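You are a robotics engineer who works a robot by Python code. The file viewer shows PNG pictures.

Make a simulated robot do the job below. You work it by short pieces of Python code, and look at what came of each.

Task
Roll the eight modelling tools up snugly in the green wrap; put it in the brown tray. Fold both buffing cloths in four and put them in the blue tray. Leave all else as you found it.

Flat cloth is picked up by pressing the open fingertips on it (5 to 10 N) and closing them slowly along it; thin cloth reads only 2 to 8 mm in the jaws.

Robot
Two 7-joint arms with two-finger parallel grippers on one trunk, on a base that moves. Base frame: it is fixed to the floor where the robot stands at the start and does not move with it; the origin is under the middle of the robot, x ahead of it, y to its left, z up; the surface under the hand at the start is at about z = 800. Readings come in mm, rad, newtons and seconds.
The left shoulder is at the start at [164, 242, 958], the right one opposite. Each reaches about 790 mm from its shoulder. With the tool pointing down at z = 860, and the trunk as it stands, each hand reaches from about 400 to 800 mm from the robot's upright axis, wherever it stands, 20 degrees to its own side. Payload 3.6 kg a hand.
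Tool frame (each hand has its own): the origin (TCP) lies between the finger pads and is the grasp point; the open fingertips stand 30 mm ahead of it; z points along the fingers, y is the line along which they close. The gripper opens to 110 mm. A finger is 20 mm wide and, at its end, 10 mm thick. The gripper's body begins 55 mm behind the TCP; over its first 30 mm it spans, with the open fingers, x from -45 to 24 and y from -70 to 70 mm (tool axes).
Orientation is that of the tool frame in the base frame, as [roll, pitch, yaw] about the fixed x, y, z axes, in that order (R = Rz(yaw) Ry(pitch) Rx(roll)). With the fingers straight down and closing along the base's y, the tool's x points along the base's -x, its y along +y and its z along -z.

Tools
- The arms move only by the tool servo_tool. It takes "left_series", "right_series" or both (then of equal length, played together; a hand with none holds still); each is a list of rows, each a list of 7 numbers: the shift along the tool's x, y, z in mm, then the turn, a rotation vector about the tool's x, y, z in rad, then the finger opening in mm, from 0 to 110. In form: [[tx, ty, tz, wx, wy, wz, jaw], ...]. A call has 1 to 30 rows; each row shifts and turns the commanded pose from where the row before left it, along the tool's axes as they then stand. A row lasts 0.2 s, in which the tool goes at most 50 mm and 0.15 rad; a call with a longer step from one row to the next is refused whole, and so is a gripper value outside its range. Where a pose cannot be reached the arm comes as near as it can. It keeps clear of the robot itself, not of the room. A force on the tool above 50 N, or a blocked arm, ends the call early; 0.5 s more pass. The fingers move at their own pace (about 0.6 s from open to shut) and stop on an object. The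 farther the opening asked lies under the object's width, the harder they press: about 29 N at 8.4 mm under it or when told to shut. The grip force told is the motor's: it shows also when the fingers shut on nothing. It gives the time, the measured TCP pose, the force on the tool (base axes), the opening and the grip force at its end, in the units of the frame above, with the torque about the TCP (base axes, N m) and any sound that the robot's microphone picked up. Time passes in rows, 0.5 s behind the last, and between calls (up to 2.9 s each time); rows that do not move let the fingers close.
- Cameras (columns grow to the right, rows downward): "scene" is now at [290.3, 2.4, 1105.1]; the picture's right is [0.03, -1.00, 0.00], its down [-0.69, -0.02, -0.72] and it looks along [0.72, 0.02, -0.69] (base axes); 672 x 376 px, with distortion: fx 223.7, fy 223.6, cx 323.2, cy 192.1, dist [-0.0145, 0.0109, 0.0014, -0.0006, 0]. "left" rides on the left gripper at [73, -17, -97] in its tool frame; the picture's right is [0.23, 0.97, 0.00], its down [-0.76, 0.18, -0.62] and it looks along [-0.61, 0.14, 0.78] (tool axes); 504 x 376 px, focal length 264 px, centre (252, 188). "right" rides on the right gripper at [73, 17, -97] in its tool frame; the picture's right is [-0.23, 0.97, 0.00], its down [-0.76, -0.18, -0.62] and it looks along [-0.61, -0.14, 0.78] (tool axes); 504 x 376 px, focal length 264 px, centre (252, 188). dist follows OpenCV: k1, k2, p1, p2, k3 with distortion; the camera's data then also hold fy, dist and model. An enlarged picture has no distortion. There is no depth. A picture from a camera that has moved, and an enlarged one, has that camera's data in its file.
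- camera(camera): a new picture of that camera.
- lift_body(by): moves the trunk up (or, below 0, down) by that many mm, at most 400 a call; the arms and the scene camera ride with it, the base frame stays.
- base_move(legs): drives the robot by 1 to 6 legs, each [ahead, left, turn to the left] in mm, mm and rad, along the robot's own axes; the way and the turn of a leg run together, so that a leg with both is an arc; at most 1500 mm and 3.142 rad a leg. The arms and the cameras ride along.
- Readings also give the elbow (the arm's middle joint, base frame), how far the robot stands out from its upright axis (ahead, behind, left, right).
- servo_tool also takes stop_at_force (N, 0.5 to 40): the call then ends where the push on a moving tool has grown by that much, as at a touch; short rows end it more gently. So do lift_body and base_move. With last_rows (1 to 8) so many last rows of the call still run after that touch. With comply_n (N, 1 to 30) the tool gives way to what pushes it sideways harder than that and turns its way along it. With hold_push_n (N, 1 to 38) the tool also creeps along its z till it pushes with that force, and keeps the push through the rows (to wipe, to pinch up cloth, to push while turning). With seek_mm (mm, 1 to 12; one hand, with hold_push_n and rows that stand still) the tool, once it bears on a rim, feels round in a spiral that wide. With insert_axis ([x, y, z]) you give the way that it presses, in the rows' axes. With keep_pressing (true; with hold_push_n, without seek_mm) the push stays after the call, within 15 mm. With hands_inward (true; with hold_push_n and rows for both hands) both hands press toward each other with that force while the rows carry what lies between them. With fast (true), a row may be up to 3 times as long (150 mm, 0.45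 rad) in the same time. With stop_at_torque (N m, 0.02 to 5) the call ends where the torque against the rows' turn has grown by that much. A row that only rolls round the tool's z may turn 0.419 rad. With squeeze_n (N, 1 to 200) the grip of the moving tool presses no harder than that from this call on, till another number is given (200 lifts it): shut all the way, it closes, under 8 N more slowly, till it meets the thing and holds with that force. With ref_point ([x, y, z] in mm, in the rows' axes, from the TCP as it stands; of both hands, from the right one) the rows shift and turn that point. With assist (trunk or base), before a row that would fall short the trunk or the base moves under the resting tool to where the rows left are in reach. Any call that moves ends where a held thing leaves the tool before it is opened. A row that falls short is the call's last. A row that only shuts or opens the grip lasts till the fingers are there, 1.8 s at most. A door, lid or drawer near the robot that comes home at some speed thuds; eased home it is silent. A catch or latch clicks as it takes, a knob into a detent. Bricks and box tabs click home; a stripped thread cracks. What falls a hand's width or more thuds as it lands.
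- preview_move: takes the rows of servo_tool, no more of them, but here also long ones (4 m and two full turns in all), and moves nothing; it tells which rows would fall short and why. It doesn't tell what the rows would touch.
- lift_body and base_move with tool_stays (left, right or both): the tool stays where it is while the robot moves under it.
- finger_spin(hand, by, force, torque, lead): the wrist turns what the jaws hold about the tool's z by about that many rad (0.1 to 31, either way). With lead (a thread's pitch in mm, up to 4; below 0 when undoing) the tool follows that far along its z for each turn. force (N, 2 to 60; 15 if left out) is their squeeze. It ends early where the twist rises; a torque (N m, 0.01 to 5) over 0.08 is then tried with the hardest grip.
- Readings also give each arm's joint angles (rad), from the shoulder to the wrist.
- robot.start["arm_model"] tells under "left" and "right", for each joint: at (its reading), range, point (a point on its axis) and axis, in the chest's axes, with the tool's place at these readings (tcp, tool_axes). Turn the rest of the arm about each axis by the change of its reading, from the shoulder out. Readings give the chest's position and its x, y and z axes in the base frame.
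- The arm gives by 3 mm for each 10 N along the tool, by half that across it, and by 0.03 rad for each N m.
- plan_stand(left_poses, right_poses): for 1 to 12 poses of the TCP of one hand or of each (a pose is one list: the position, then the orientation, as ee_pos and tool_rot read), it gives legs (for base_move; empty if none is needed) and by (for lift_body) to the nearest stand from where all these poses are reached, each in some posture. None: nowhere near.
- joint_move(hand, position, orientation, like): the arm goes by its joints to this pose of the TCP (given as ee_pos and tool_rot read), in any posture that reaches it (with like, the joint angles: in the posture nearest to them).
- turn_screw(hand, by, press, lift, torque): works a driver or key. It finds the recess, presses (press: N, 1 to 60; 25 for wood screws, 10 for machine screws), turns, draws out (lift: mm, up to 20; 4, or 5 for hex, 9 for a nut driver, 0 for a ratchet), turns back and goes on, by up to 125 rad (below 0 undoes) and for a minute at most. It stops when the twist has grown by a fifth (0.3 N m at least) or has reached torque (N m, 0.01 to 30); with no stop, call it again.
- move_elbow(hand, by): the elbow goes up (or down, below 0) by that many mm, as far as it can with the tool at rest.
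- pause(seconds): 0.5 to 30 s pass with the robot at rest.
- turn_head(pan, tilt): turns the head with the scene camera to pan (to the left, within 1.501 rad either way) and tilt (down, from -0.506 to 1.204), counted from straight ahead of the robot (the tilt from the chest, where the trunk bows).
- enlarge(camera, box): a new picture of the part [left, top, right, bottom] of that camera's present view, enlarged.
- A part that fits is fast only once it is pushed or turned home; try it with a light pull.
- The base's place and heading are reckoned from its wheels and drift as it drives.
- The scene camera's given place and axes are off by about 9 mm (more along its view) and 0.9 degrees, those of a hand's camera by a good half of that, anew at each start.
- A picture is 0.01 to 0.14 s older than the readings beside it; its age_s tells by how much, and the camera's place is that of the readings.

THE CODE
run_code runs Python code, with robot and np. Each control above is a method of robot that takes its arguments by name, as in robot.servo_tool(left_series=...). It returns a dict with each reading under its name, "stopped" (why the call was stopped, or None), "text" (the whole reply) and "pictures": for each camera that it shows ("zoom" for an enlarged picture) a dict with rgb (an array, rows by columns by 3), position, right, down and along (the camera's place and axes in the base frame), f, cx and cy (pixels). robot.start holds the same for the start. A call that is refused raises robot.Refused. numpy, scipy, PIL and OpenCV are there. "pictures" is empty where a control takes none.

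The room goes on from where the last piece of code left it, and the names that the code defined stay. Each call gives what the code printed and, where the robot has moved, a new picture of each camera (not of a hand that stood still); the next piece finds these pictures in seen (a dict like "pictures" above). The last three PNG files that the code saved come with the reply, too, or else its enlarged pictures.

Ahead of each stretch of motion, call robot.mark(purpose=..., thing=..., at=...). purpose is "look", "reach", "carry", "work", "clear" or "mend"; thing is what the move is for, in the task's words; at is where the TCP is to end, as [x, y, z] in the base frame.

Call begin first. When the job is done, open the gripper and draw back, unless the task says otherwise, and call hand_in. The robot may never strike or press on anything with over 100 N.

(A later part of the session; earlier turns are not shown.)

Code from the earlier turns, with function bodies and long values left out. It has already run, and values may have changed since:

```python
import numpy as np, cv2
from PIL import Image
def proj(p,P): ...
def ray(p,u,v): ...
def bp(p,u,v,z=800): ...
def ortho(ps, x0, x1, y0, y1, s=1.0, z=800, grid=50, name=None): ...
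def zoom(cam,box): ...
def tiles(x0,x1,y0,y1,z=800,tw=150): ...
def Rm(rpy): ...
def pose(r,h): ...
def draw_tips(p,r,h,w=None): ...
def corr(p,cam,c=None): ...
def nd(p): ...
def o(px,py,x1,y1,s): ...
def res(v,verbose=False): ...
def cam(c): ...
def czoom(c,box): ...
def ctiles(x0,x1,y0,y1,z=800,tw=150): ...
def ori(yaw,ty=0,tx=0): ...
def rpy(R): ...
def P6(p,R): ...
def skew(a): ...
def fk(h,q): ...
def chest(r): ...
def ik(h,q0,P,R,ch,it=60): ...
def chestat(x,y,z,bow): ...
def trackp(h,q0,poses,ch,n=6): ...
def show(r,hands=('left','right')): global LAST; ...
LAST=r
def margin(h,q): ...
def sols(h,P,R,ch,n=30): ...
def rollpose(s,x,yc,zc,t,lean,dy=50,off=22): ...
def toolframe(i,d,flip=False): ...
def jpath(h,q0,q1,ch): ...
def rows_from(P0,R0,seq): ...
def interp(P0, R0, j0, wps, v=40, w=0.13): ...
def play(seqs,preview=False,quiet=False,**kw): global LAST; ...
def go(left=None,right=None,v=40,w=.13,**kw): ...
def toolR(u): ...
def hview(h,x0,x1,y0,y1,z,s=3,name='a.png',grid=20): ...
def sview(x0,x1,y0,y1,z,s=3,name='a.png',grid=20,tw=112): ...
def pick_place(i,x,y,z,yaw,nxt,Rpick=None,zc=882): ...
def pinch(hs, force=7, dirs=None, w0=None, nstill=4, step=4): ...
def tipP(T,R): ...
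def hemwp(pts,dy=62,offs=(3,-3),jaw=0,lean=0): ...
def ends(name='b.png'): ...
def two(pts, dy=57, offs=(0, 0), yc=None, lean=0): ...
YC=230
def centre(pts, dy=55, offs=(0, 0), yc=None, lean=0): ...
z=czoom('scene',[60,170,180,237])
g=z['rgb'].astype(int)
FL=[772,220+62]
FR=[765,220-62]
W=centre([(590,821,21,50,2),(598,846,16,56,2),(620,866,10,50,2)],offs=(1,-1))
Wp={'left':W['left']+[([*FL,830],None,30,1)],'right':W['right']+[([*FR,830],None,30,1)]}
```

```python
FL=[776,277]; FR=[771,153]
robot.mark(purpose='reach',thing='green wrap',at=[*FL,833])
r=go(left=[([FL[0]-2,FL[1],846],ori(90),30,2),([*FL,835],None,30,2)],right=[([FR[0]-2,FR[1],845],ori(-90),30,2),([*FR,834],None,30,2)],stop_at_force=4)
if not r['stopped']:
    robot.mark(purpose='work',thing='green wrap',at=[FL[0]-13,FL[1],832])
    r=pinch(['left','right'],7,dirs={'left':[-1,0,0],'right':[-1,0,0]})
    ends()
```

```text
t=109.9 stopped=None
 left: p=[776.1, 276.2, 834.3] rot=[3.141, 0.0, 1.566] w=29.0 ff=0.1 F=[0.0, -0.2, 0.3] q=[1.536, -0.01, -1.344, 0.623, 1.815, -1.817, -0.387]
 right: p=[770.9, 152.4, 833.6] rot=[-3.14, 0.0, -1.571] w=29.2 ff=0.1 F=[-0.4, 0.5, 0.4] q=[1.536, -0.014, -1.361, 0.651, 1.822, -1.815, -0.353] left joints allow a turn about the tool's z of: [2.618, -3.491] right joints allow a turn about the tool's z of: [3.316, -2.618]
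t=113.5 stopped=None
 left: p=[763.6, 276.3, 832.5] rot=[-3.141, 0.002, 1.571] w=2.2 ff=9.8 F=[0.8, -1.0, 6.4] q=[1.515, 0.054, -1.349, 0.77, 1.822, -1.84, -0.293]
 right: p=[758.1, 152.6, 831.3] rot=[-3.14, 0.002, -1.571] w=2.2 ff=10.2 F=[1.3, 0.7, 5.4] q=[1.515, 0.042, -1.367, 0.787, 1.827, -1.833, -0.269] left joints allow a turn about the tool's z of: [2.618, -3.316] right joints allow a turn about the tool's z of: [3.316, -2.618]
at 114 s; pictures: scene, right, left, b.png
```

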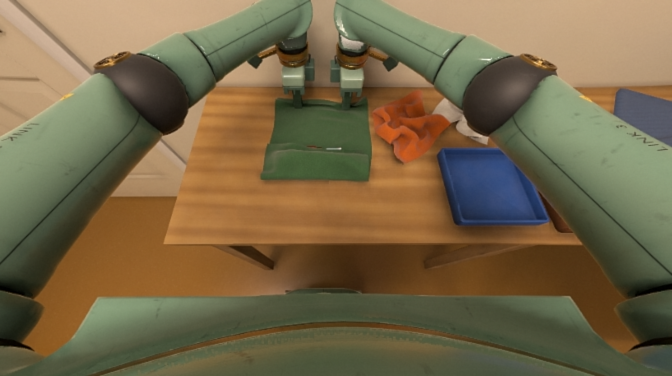

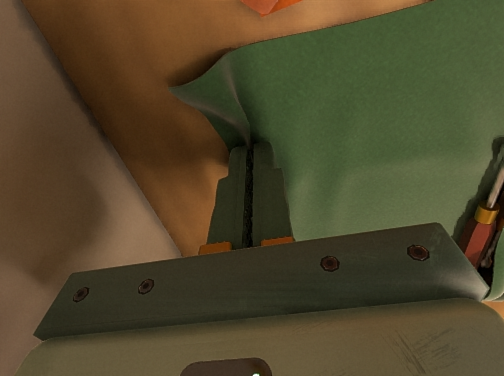

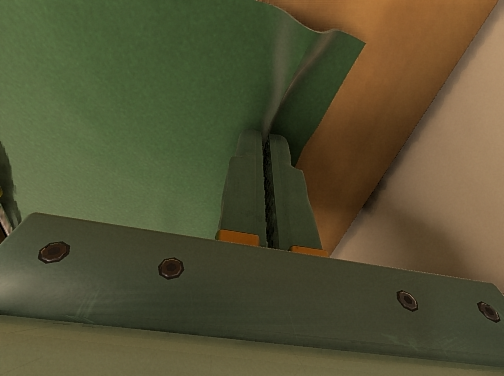

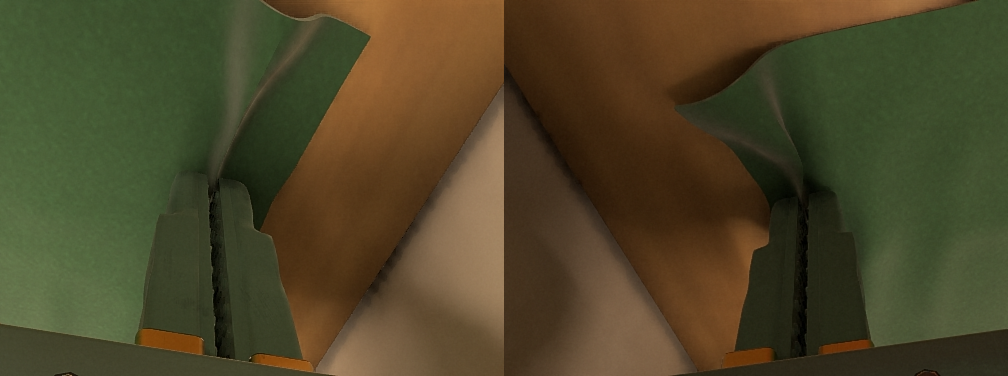

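```python
def tailwp(pts,dy=61.5,offs=(2.5,-2.5),jaw=0):
    return {h:[(tipP([x+o_,yc+s*dy,z+.7*s],ori(90*s,t)),ori(90*s,t),jaw,n) for x,yc,z,t,n in pts] for h,s,o_ in(('left',1,offs[0]),('right',-1,offs[1]))}
robot.mark(purpose='work',thing='green wrap',at=[520,288,885])
W=tailwp([(756,215,820,0,1),(744,215,848,-2,1),(722,216,876,-4,1),(692,218,900,-6,1),(655,220,914,-9,1),(615,222,917,-12,1),(578,224,908,-15,1),(548,225,890,-18,1),(527,226,868,-20,2),(512,226,852,-20,2)])
go(**W,preview=True)
r=go(**W,squeeze_n=200); ends()
sview(440,700,80,370,820,3.5);
```

```text
every row is in reach
t=116.4 stopped=None
 left: p=[503.5, 288.9, 876.7] rot=[2.798, -0.002, 1.564] w=2.0 ff=28.6 F=[0.1, 0.2, -1.3] q=[1.623, 0.478, -1.702, 2.374, 1.677, -2.019, 0.998]
 right: p=[499.6, 164.0, 876.7] rot=[-2.8, 0.003, -1.571] w=1.8 ff=29.6 F=[-0.9, -0.1, 0.7] q=[1.653, 0.351, -1.723, 2.306, 1.703, -2.009, 1.065] left joints allow a turn about the tool's z of: [4.014, -1.92] right joints allow a turn about the tool's z of: [1.92, -4.363]
at 117 s; pictures: scene, right, left, b.png, a.png
```

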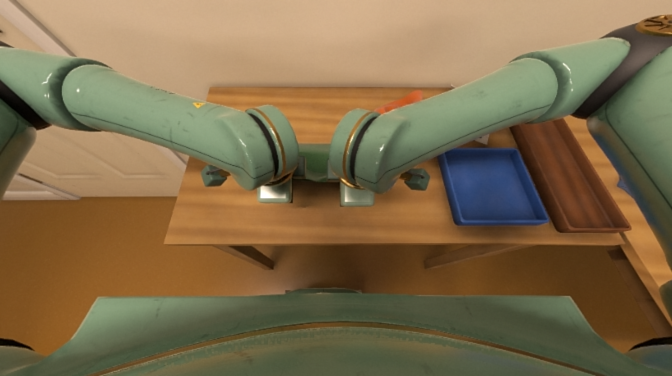

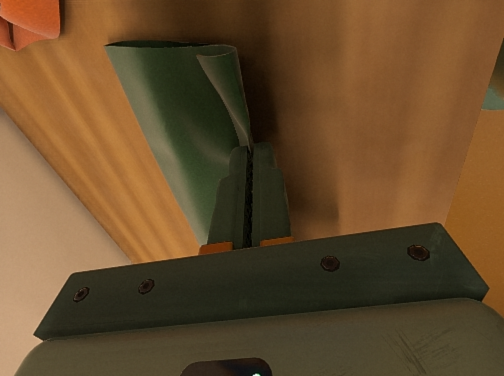

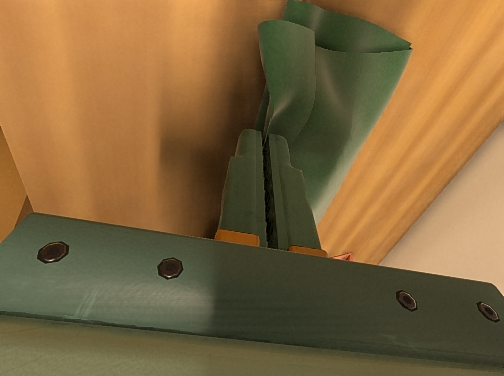

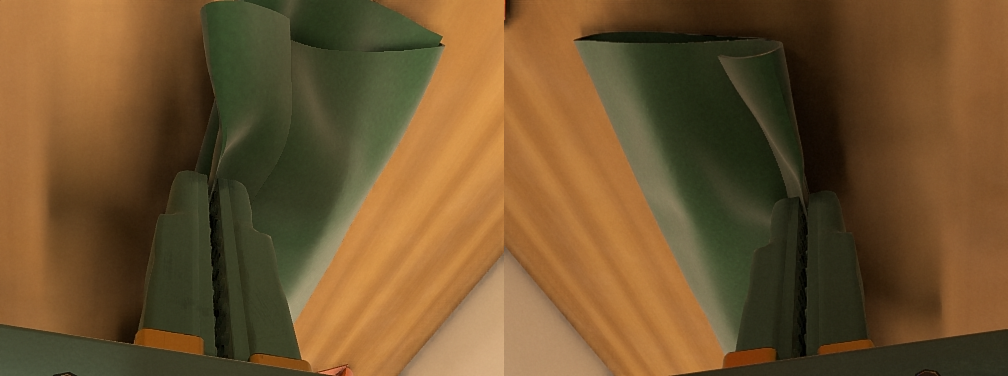

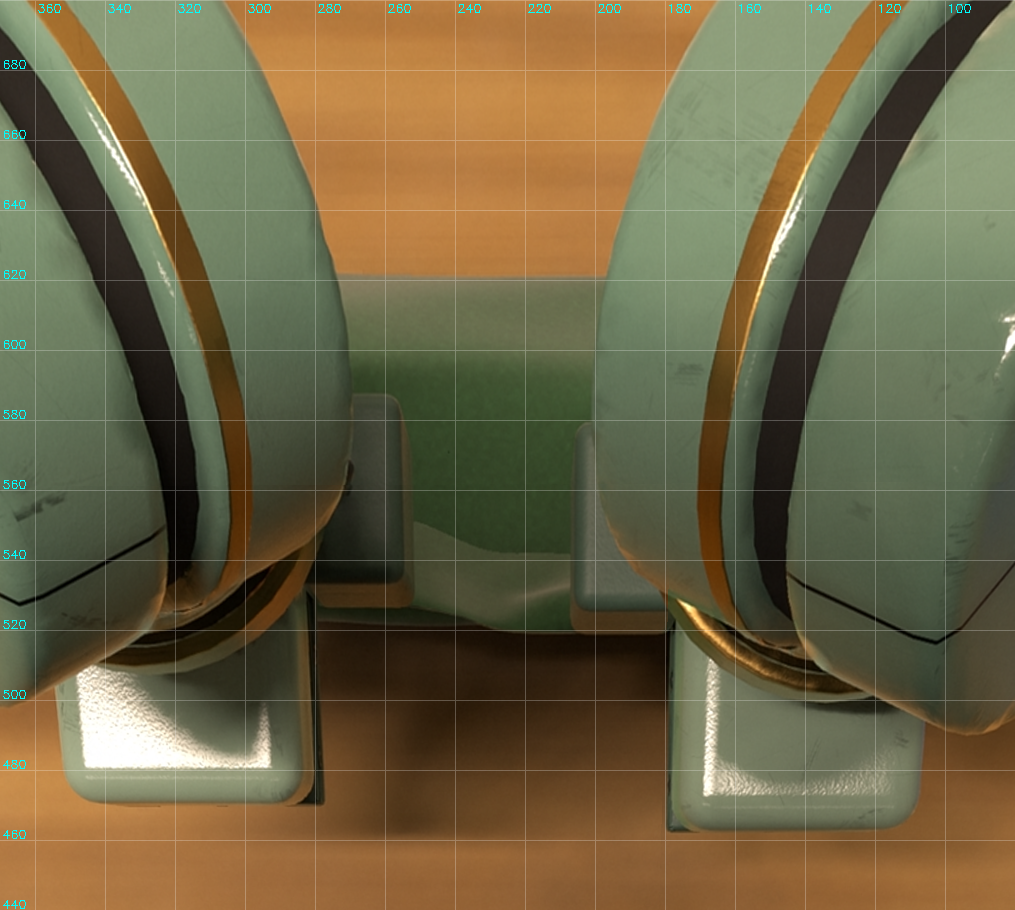

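```python
robot.mark(purpose='work',thing='green wrap',at=[473,289,858])
W=tailwp([(494,227,840,-14,2),(474,227,828,-6,3)])
go(**W,preview=True)
r=go(**W); ends()
a=hview('left',440,660,230,380,815,3.5,'a.png'); b=hview('right',440,660,80,230,815,3.5,'c.png')
Image.fromarray(np.hstack([np.array(Image.open('a.png')),np.array(Image.open('c.png'))])).save('c.png')
sview(440,700,80,370,820,3.5);
```

```text
every row is in reach
t=118.2 stopped=None
 left: p=[473.8, 288.3, 859.0] rot=[3.03, 0.0, 1.569] w=2.0 ff=28.5 F=[0.2, 0.0, -0.4] q=[1.559, 0.492, -1.66, 2.325, 1.824, -1.944, 0.904]
 right: p=[467.5, 165.7, 857.2] rot=[-3.03, -0.005, -1.571] w=1.8 ff=29.0 F=[-0.5, 0.3, 0.5] q=[1.595, 0.354, -1.698, 2.26, 1.833, -1.92, 0.969] left joints allow a turn about the tool's z of: [4.189, -2.094] right joints allow a turn about the tool's z of: [2.094, -4.363]
at 118 s; pictures: scene, right, left, b.png, c.png, a.png
```

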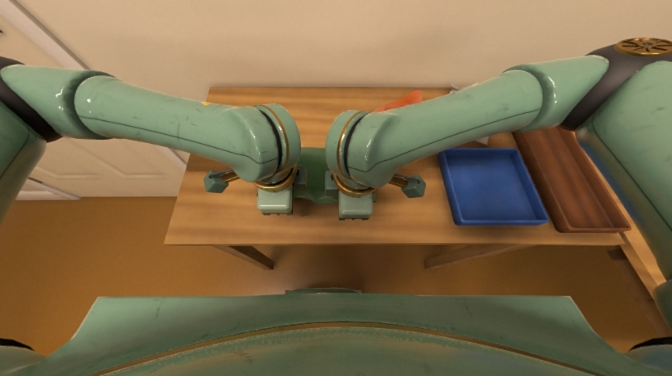

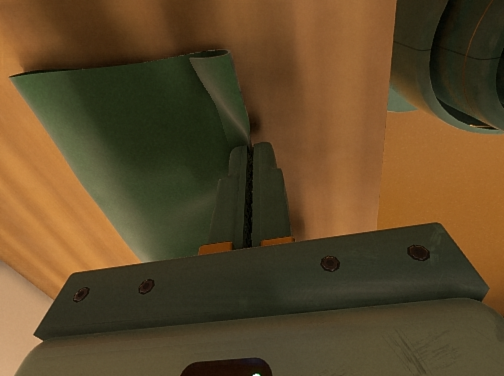

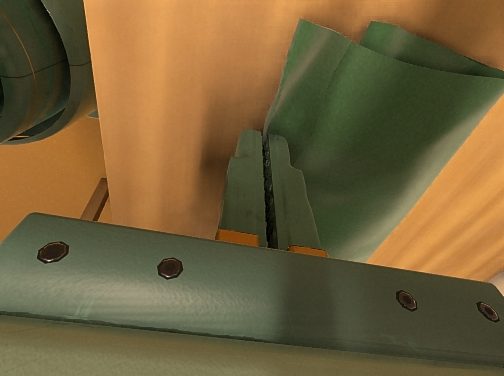

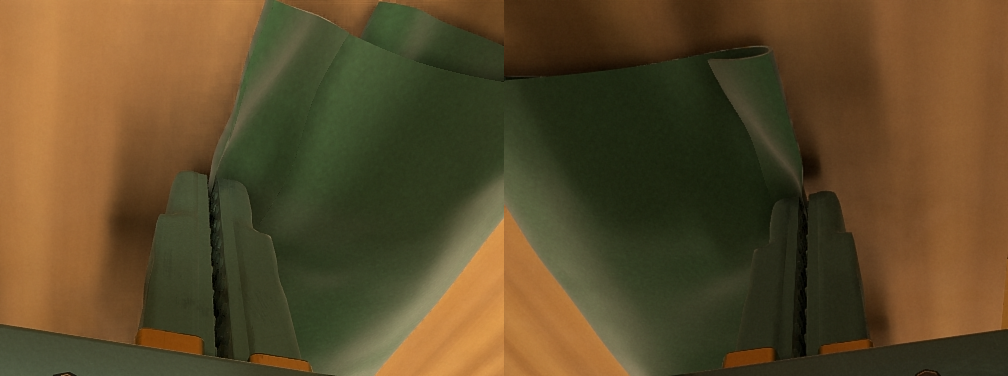

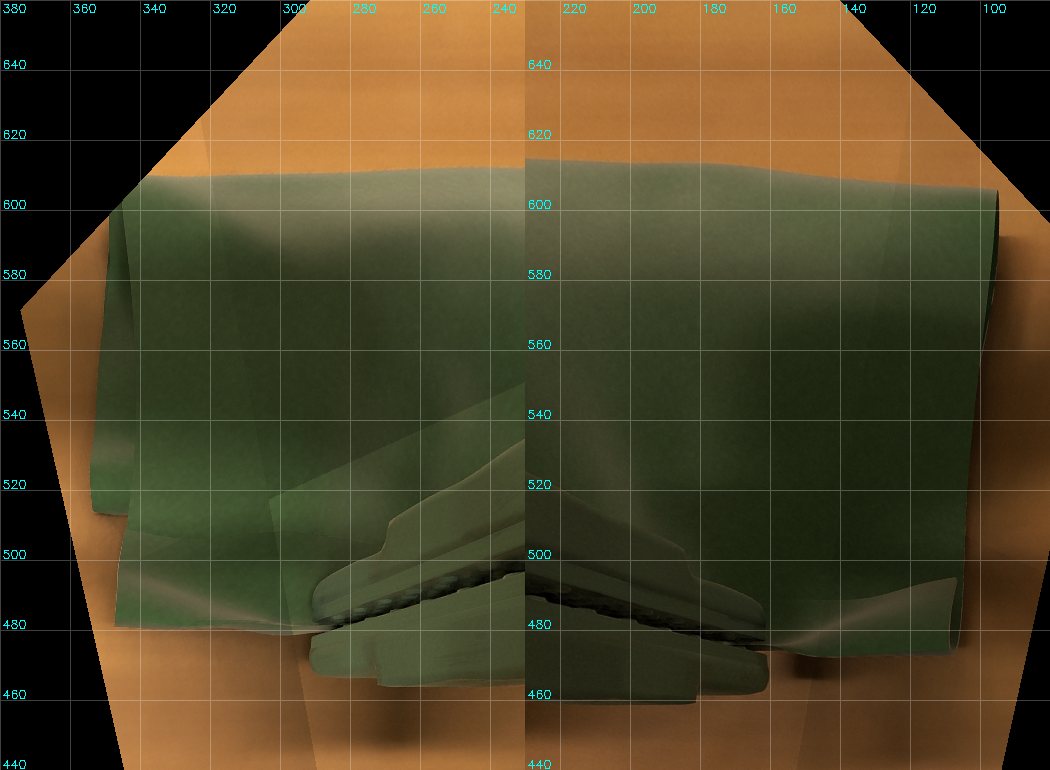

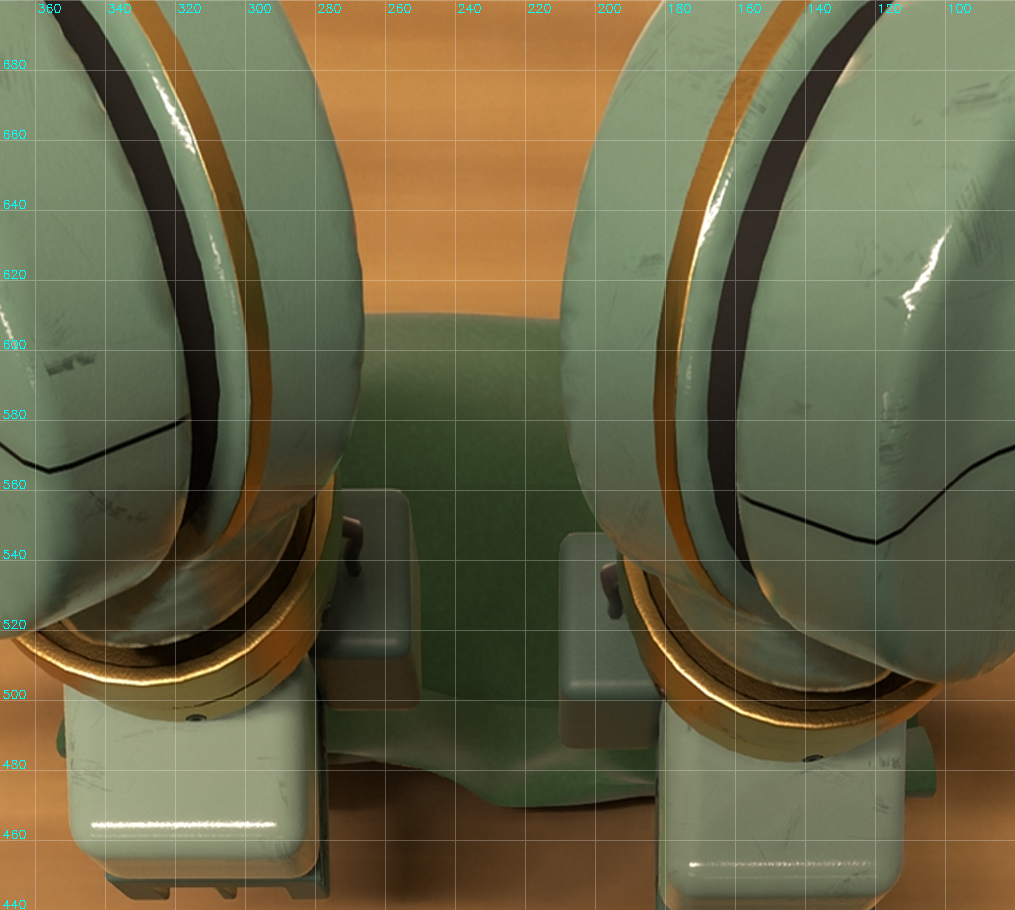

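```python
robot.mark(purpose='mend',thing='green wrap',at=[760,280,838])
W=tailwp([(480,227,852,-6,1),(497,226,884,-6,1),(526,225,915,-6,1),(565,224,938,-5,1),(610,222,944,-4,1),(655,221,934,-3,1),(697,220,908,-2,1),(728,219,872,-1,1),(748,218,836,0,1),(756,218,815,0,1),(757,218,808,0,1)])
W2=tailwp([(760,218,808,0,2)],jaw=18); W3=tailwp([(762,218,826,0,2)],jaw=26)
W={h:W[h]+W2[h]+W3[h]+[([690,YC+s*62,885],ori(90*s),30,3)] for h,s in(('left',1),('right',-1))}
go(**W,preview=True)
r=go(**W)
sview(470,850,80,370,815,3);
hview('left',500,700,200,370,820,3.5,'b.png'); hview('right',500,700,80,250,820,3.5,'c.png');
```

```text
every row is in reach
t=122.5 stopped=None
 left: p=[690.2, 293.2, 884.5] rot=[3.14, -0.002, 1.574] w=28.8 ff=0.1 F=[-0.2, -0.5, 0.1] q=[1.56, 0.337, -1.389, 1.405, 2.014, -2.012, 0.147]
 right: p=[690.7, 167.7, 884.9] rot=[-3.14, 0.0, -1.567] w=28.4 ff=0.2 F=[0.0, 0.4, 0.4] q=[1.562, 0.215, -1.386, 1.311, 2.0, -2.019, 0.162] left joints allow a turn about the tool's z of: [3.491, -3.491] right joints allow a turn about the tool's z of: [3.491, -3.491]
at 122 s; pictures: scene, right, left, a.png, b.png, c.png
```

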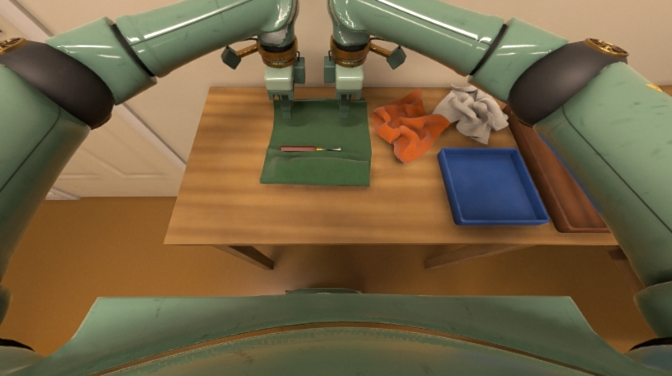

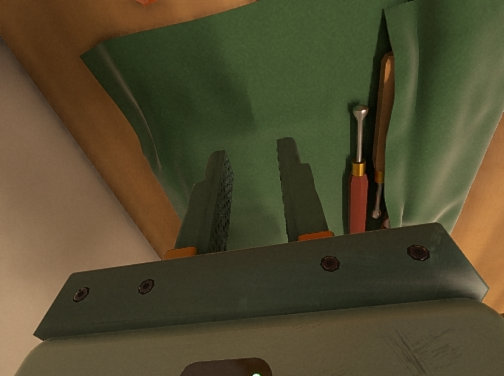

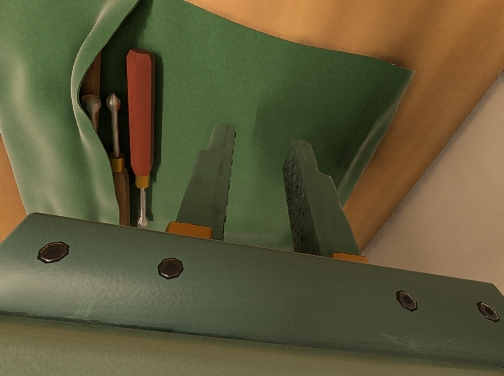

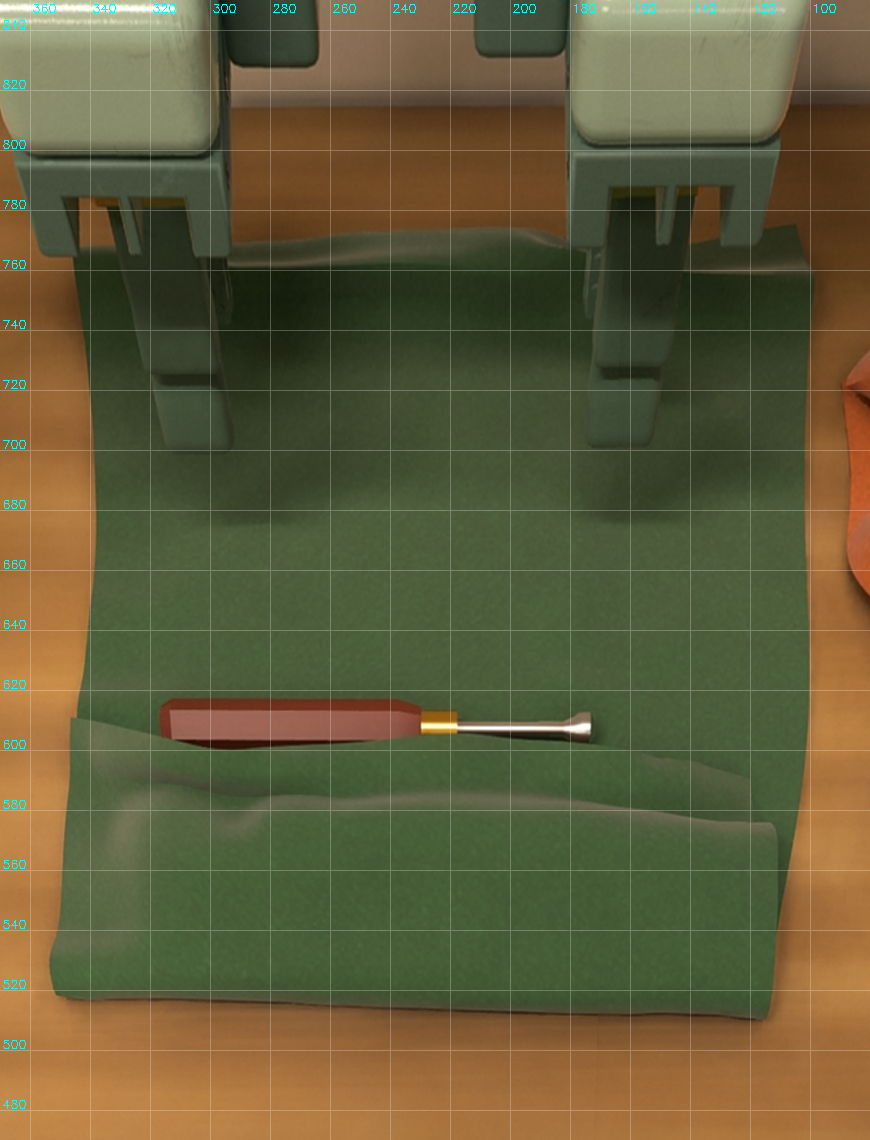

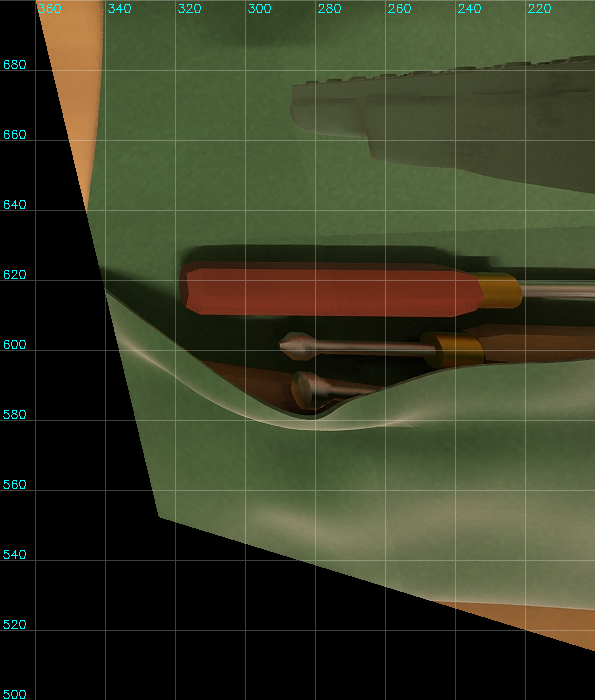

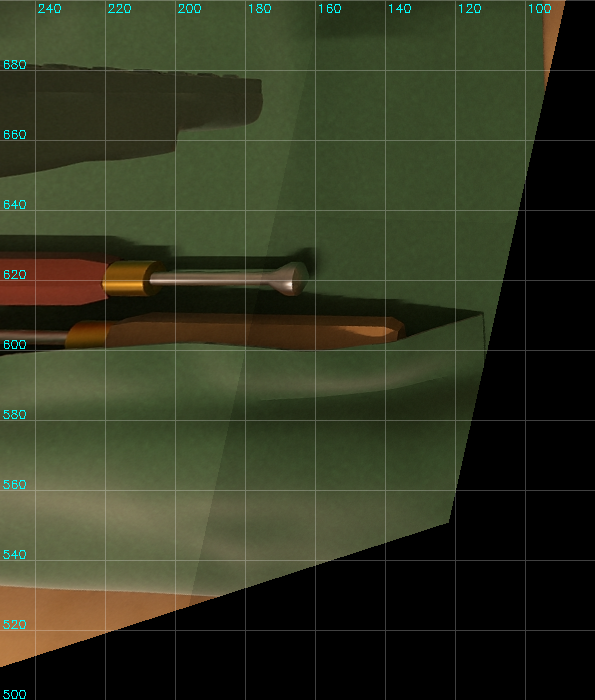

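```python
from scipy import ndimage as ndi
def hps(h,x0,x1,y0,y1,z,tw=100):
    p=cam(h); uv=proj(p,[[x,y,zz] for x in(x0,x1) for y in(y0,y1) for zz in(z-20,z+20)])
    l,t=np.clip(uv.min(0),0,[480,350]); r_,b=np.clip(uv.max(0),[l+20,t+20],[504,376]); th=tw*.746
    ps=[p]
    for i in range(int(np.ceil((r_-l)/(tw-4)))):
        for j in range(int(np.ceil((b-t)/(th-4)))):
            a=min(l+i*(tw-4),504-tw); c=min(t+j*(th-4),376-th); ps.append(czoom(h,[a,c,a+tw,c+th]))
    return ps
def sweep(A,B,x0,x1,y0,y1,zs,s=2.0,win=9,hp=2.5):
    cs=[]
    for z in zs:
        f=[]
        for ps in(A,B):
            g=np.log(ortho(ps,x0,x1,y0,y1,s=s,z=z,grid=0).astype(np.float32).mean(2)+5); g=cv2.GaussianBlur(g,(0,0),.8); g=g-cv2.GaussianBlur(g,(0,0),hp*s)
            g=g/np.sqrt(cv2.GaussianBlur(g*g,(0,0),2*s)+1e-5); f.append(g)
        G=lambda a:cv2.GaussianBlur(a,(0,0),win*s/2)
        cs.append(G(f[0]*f[1])/np.sqrt(G(f[0]**2)*G(f[1]**2)+1e-9))
    cs=np.array(cs); return np.array(zs)[cs.argmax(0)],cs.max(0)
def showh(Hh,Cc,x0,x1,y0,y1,s,name,lo=800,hi=850,thr=.3,step=15):
    im=cv2.applyColorMap(np.uint8(np.clip((Hh-lo)/(hi-lo),0,1)*255),cv2.COLORMAP_TURBO)[...,::-1].copy(); im[Cc<thr]//=4
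    k=2; im=cv2.resize(im,None,fx=k,fy=k,interpolation=cv2.INTER_NEAREST)
    for x in range(int(x0)+step//2,int(x1),step):
        cv2.putText(im,str(x),(0,int((x1-x)*s*k)+4),0,.4,(255,255,255),1)
        for y in range(int(y0)+step//2,int(y1)-10,step):
            i,j=int((x1-x)*s),int((y1-y)*s)
            if Cc[i,j]>thr: cv2.putText(im,str(int(Hh[i,j]-800)),(j*k-6,i*k+4),0,.4,(0,0,0),1)
    for y in range(int(y0)+step//2,int(y1),step): cv2.putText(im,str(y),(int((y1-y)*s*k)-10,10),0,.4,(255,255,255),1)
    Image.fromarray(im).save(name)
B_=(500,650,95,365)
SA=ctiles(*B_,z=820,tw=112); LA=hps('left',*B_,820); RA=hps('right',*B_,820)
zs=np.arange(800,850,1.0)
H1,C1=sweep(SA,LA,*B_,zs); H2,C2=sweep(SA,RA,*B_,zs)
showh(H1,C1,*B_,2,'a.png',thr=.2); showh(H2,C2,*B_,2,'b.png',thr=.2)
```

```text
at 122 s; pictures: a.png, b.png
```

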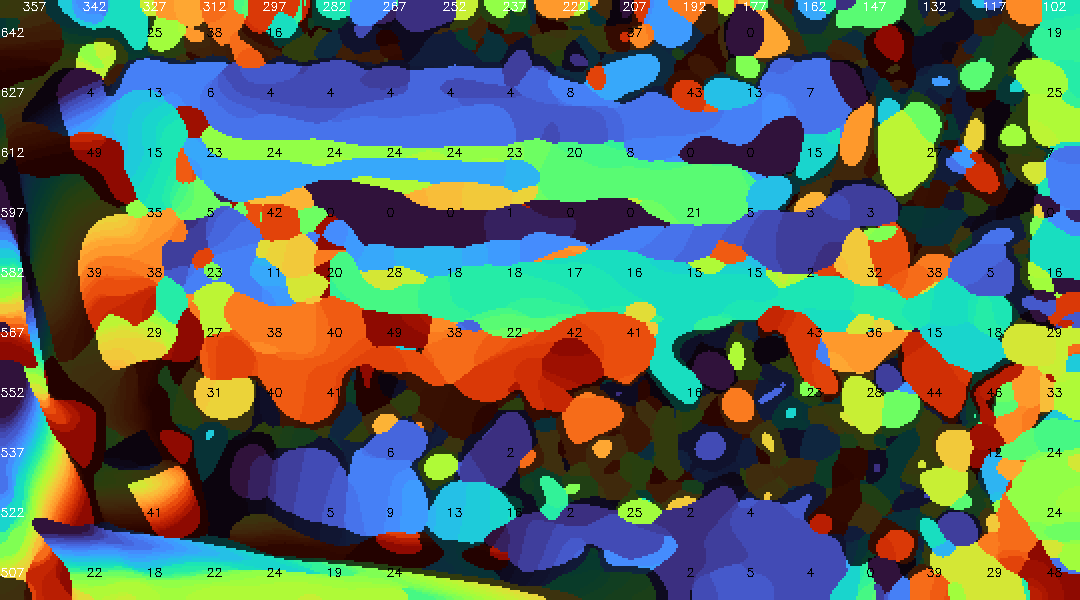

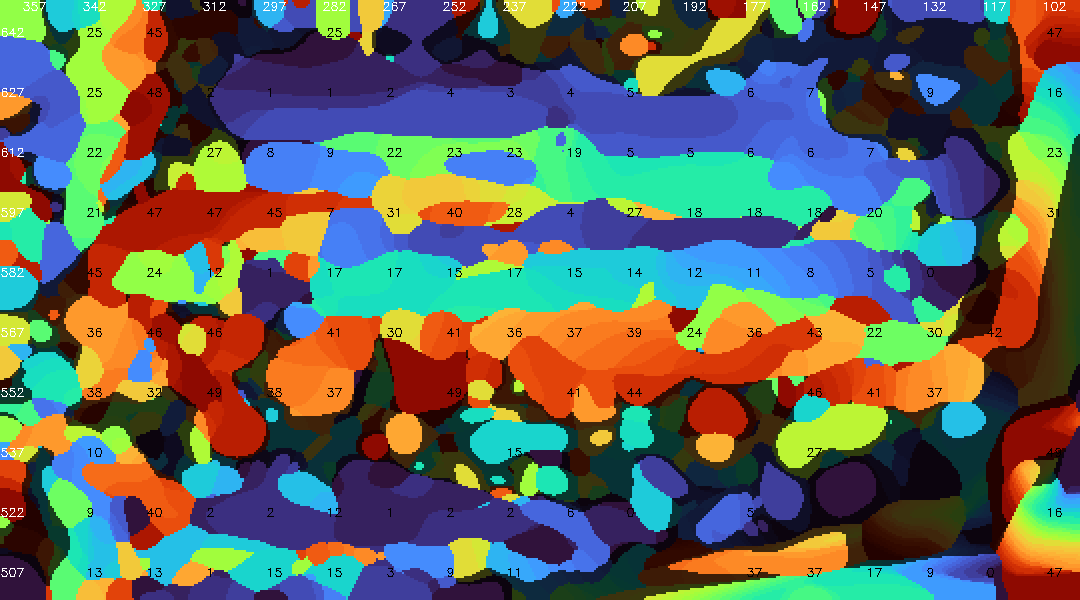

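```python
robot.mark(purpose='reach',thing='green wrap',at=[575,300,885])
r=go(left=[([575,305,886],ori(90),34,4)],right=[([572,158,886],ori(-90),34,4)])
zl=czoom('left',[150,20,390,200]); zr=czoom('right',[130,20,370,200])
Image.fromarray(np.hstack([zl['rgb'],zr['rgb']])).resize((1512,564),Image.BICUBIC).save('c.png')
LB=hps('left',*B_,820); RB=hps('right',*B_,820)
H1,C1=sweep(LA,LB,*B_,zs,win=7); H2,C2=sweep(RA,RB,*B_,zs,win=7)
showh(H1,C1,*B_,2,'a.png',thr=.25); showh(H2,C2,*B_,2,'b.png',thr=.25)
```

```text
t=123.8 stopped=None
 left: p=[575.1, 305.6, 885.7] rot=[-3.137, 0.005, 1.576] w=34.8 ff=0.0 F=[0.2, -0.4, 0.0] q=[1.58, 0.536, -1.487, 1.951, 2.056, -1.972, 0.489]
 right: p=[572.0, 158.2, 885.5] rot=[3.138, 0.002, -1.567] w=34.4 ff=0.0 F=[-0.2, 0.0, 0.5] q=[1.587, 0.398, -1.501, 1.881, 2.053, -1.979, 0.548] left joints allow a turn about the tool's z of: [3.84, -3.142] right joints allow a turn about the tool's z of: [3.316, -4.014]
at 124 s; pictures: scene, right, left, c.png, a.png, b.png
```

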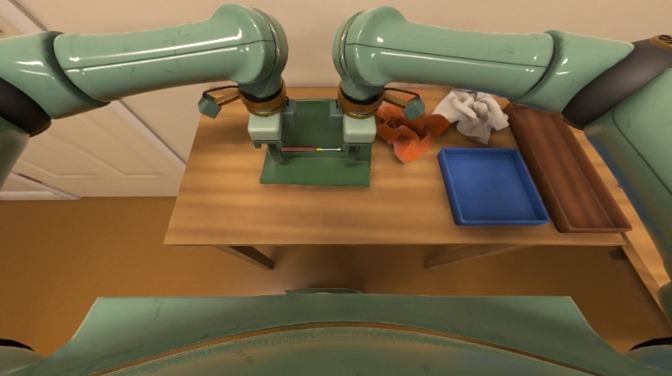

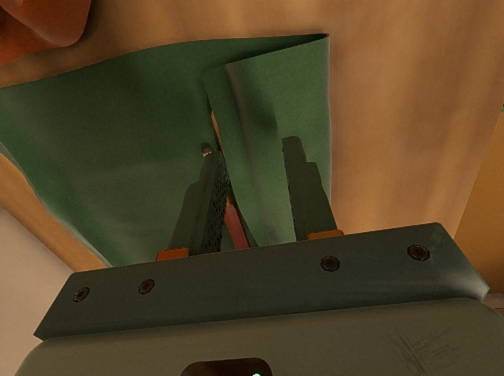

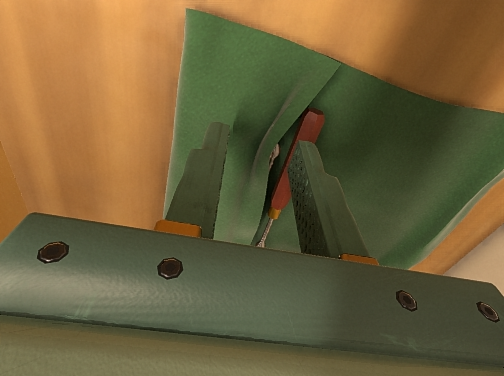

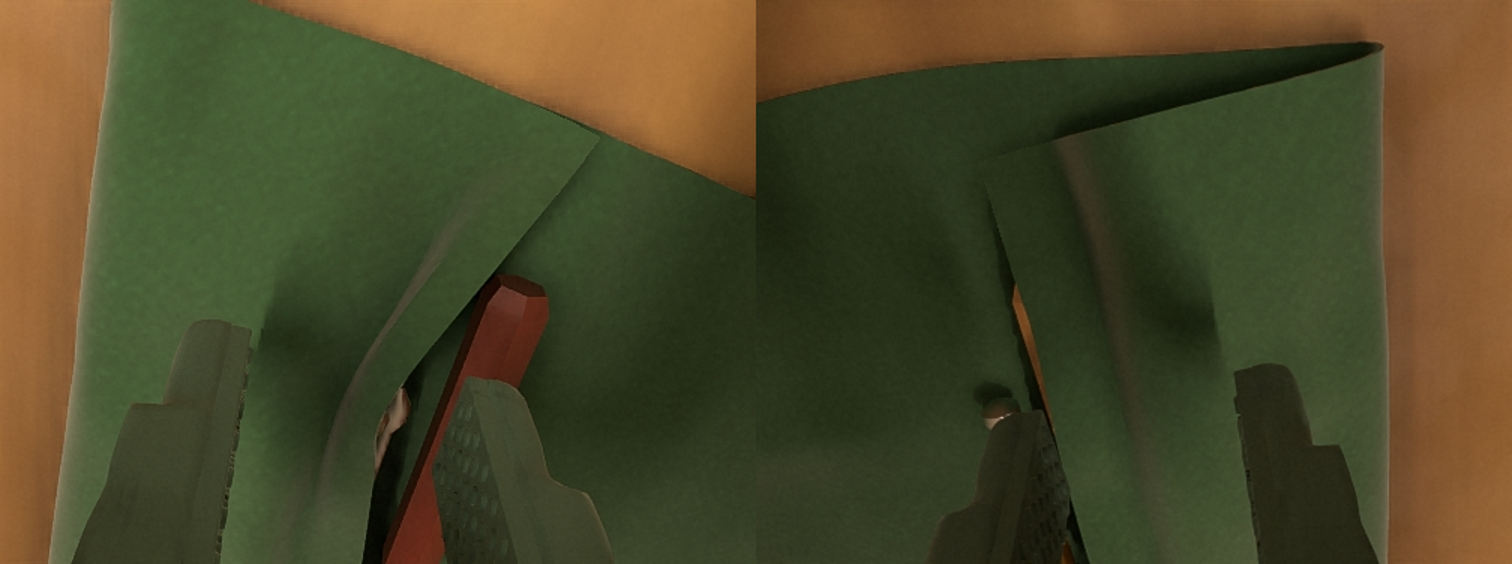

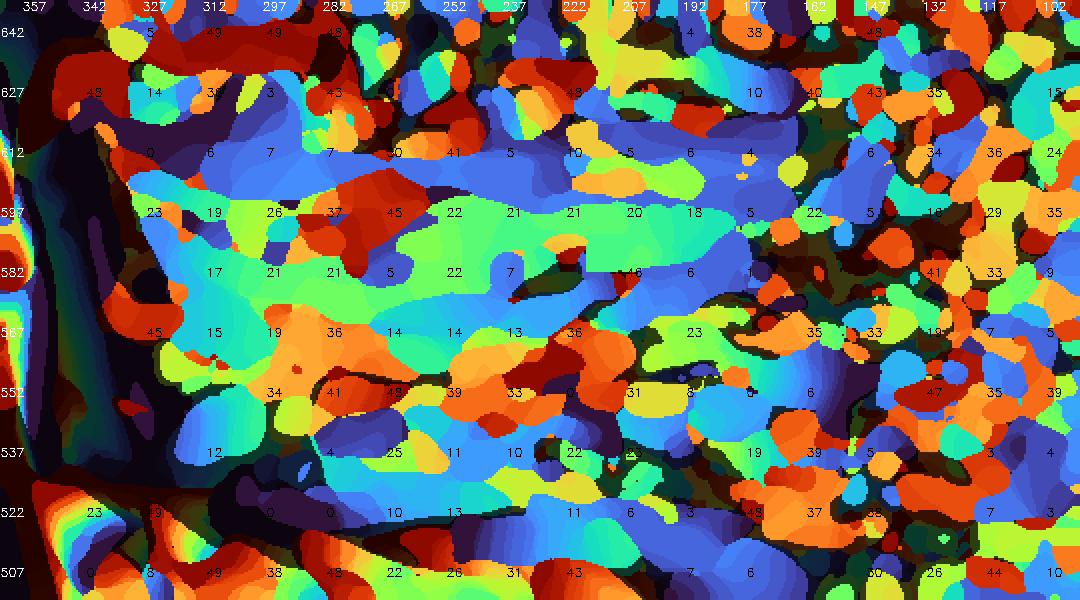

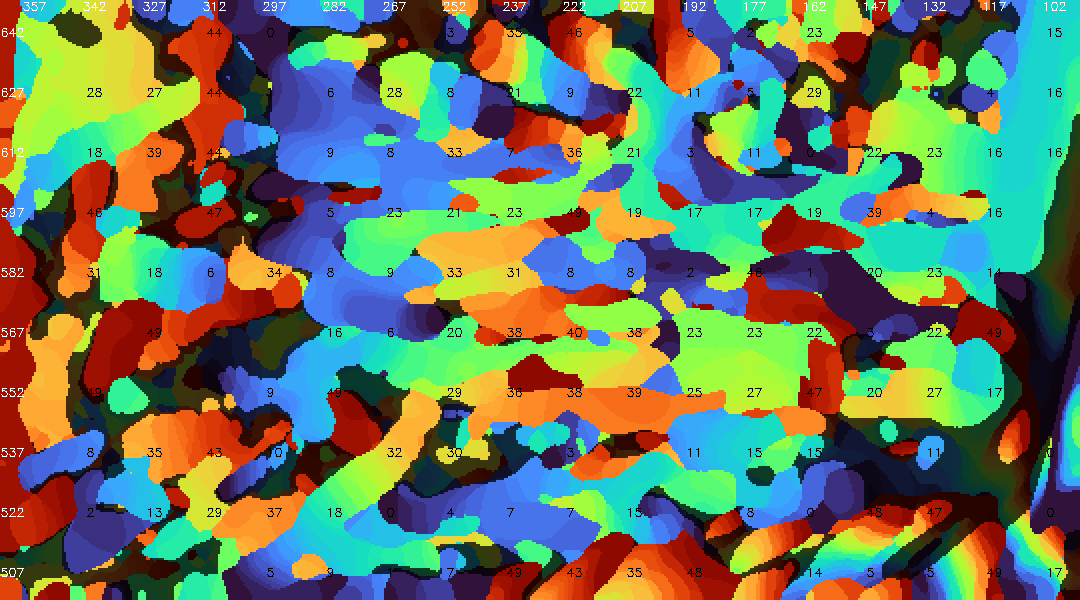

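```python
def tri(obs):
    A=np.zeros((3,3));b=np.zeros(3)
    for c,d in obs:
        d=d/np.linalg.norm(d); M=np.eye(3)-np.outer(d,d); A+=M; b+=M@c
    P=np.linalg.solve(A,b); return np.round(P,1),[round(float(np.linalg.norm(np.cross(P-c,d/np.linalg.norm(d)))),1) for c,d in obs]
def rp(p,u,v): return (p['position'],ray(p,u,v))
def ro(p,P): return (p['position'],np.array(P,float)-p['position'])
s_=SA[0]; r_=RB[0]; l_=LB[0]
print('R nose',tri([ro(s_,(511,114,815)),rp(r_,329,35.5)]))
print('R crest',tri([ro(s_,(575,112,815)),rp(r_,226,64.4)]))
print('R corner',tri([ro(s_,(590,120,815)),rp(r_,201.7,71.4),ro(RA[0],(611,112,820))]))
print('L corner',tri([ro(s_,(611,346,815)),rp(l_,150+598/3.15,20+135/3.15)]))
print('L nose',tri([ro(s_,(519,352,815)),rp(l_,188,8)]))
print('tan butt',tri([ro(RA[0],(606,135,820)),rp(r_,130+(1016-756)/3.15,20+285/3.15)]))
print('red butt',tri([ro(s_,(610,316,815)),rp(l_,150+521/3.15,20+287/3.15)]))
```

```text
R nose (array([516.2, 111.9, 804.8]), [0.3, 0.3])
R crest (array([579.8, 111.8, 809.7]), [1.7, 1.7])
R corner (array([601.6, 116.1, 796.5]), [0.7, 1.2, 0.7])
L corner (array([612. , 346.9, 812.8]), [0.6, 0.6])
L nose (array([522.5, 353.3, 808.8]), [0.7, 0.7])
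tan butt (array([599.7, 140.5, 805. ]), [1.0, 1.0])
red butt (array([609.2, 316.6, 814.5]), [1.1, 1.1])
at 124 s; pictures: none, as the robot has not moved
```

```python
robot.mark(purpose='reach',thing='green wrap',at=[573,300,855])
r=go(left=[([573,300,872],ori(90),30,2)],right=[([576,165,870],ori(-90),30,2)],quiet=True)
r=go(left=[(None,None,30,9)],right=[(None,None,30,9)],hold_push_n=4); ends()
print(r['left_ft_torque'],r['right_ft_torque'])
```

```text
t=127.1 stopped=None
 left: p=[572.8, 299.4, 860.4] rot=[-3.141, -0.004, 1.567] w=29.6 ff=0.2 F=[0.0, -0.2, 0.3] q=[1.524, 0.511, -1.506, 1.936, 1.974, -1.946, 0.475]
 right: p=[576.3, 165.5, 858.8] rot=[3.138, 0.002, -1.576] w=31.6 ff=0.0 F=[-0.2, 0.1, 0.3] q=[1.527, 0.37, -1.513, 1.831, 1.972, -1.948, 0.518] left joints allow a turn about the tool's z of: [3.84, -3.142] right joints allow a turn about the tool's z of: [2.618, -3.84]
[0.03, -0.01, 0.0] [-0.02, -0.03, 0.01]
at 127 s; pictures: scene, right, left, b.png
```

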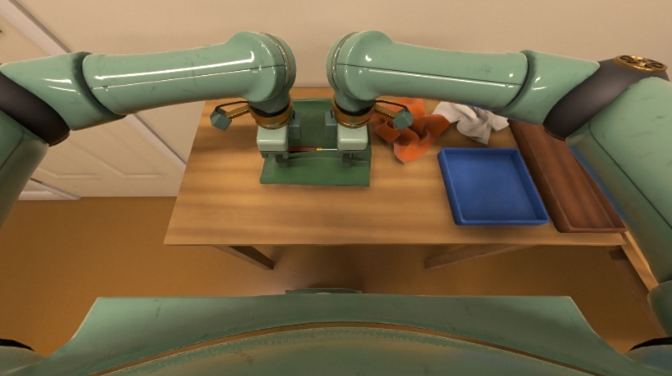

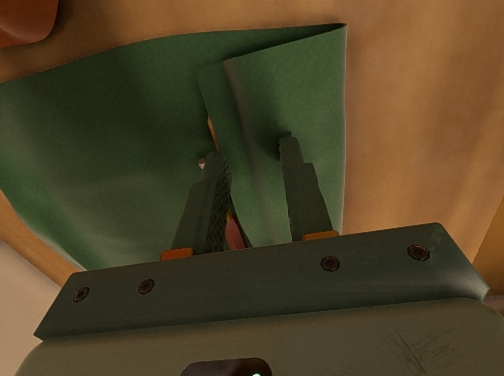

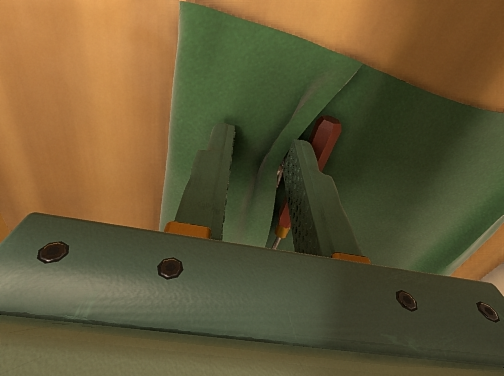

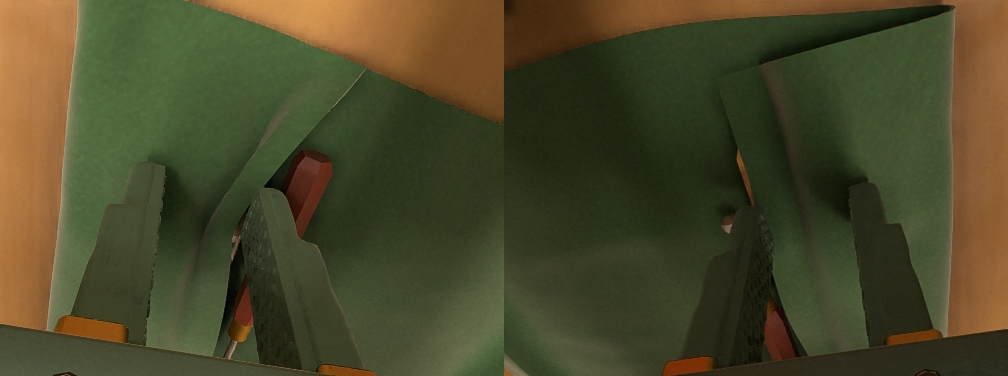

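```python
r=go(left=[(None,None,30,8)],right=[(None,None,30,8)],hold_push_n=5); ends()
print(r['left_ft_torque'],r['right_ft_torque'])
```

```text
t=128.9 stopped=None
 left: p=[572.6, 299.0, 848.3] rot=[3.141, -0.002, 1.567] w=29.8 ff=0.0 F=[-0.5, 0.0, 3.5] q=[1.494, 0.51, -1.51, 1.923, 1.934, -1.93, 0.457]
 right: p=[575.1, 165.3, 855.6] rot=[3.136, 0.003, -1.576] w=31.6 ff=0.1 F=[-0.4, -0.9, 4.1] q=[1.518, 0.37, -1.513, 1.829, 1.962, -1.941, 0.511] left joints allow a turn about the tool's z of: [3.84, -2.618] right joints allow a turn about the tool's z of: [2.618, -3.84]
[0.02, 0.06, -0.01] [0.04, 0.06, 0.01]
at 129 s; pictures: scene, right, left, b.png
```

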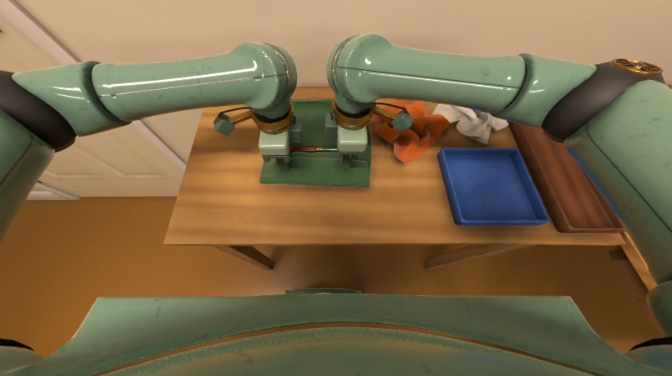

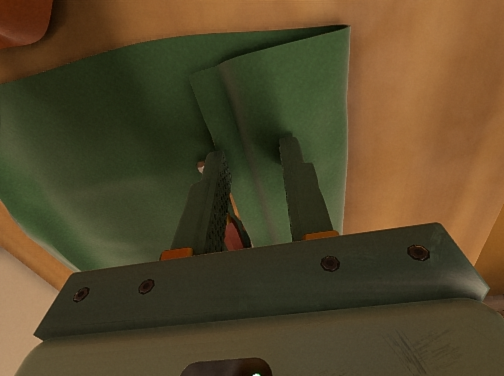

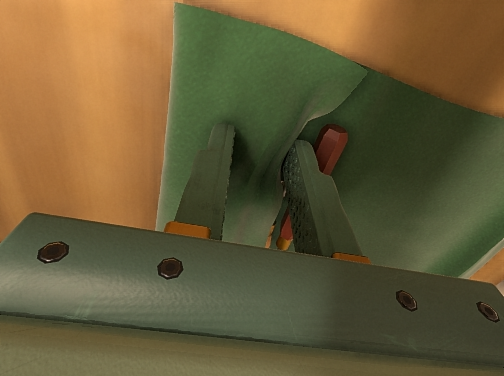

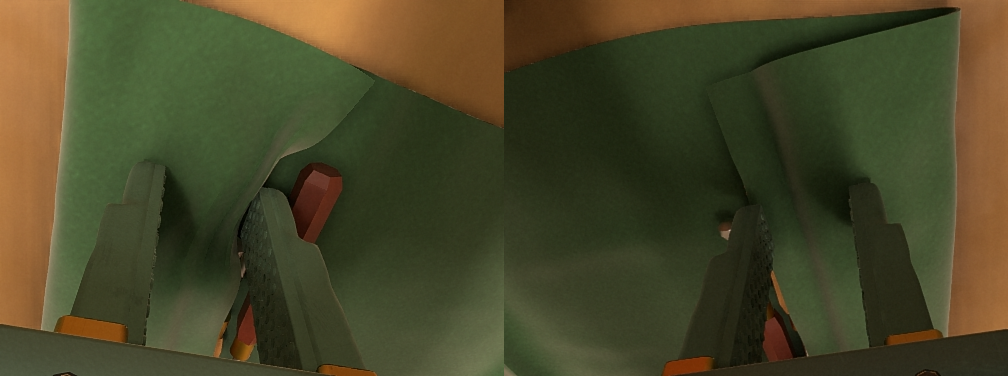

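```python
robot.mark(purpose='work',thing='green wrap',at=[585,299,849])
seqs={}
for h,s,t1,dz in(('left',1,0,0),('right',-1,10,-3)):
    P,R=pose(LAST,h); T=P+30*R[:,2]; w=30; R1=ori(90*s,t1)
    T1=T+[0,0,dz]; sq=[(tipP((T+T1)/2,ori(90*s,t1/2)),ori(90*s,t1/2),30),(tipP(T1,R1),R1,30),(tipP(T1,R1),R1,30)]
    d=np.array([np.cos(np.radians(t1)),0,-np.sin(np.radians(t1))])
    for j in(26,22,18,14,10,6,0,0,0): sq.append((tipP(T1+d*(w-max(j,4))/2*.8,R1),R1,j))
    seqs[h]=sq
r=play(seqs,hold_push_n=4,squeeze_n=15); ends()
print(r['left_ft_torque'],r['right_ft_torque'])
```

```text
t=132.1 stopped=None
 left: p=[583.0, 299.3, 847.5] rot=[3.14, 0.004, 1.567] w=3.2 ff=15.3 F=[-0.3, -0.4, 4.0] q=[1.489, 0.504, -1.499, 1.887, 1.927, -1.922, 0.419]
 right: p=[591.0, 165.8, 848.5] rot=[2.974, 0.0, -1.576] w=2.4 ff=13.5 F=[0.5, 0.3, 4.3] q=[1.515, 0.323, -1.503, 1.625, 2.129, -1.972, 0.375] left joints allow a turn about the tool's z of: [3.84, -2.793] right joints allow a turn about the tool's z of: [3.316, -3.84]
[0.01, 0.04, -0.02] [0.08, -0.04, -0.02]
at 132 s; pictures: scene, right, left, b.png
```

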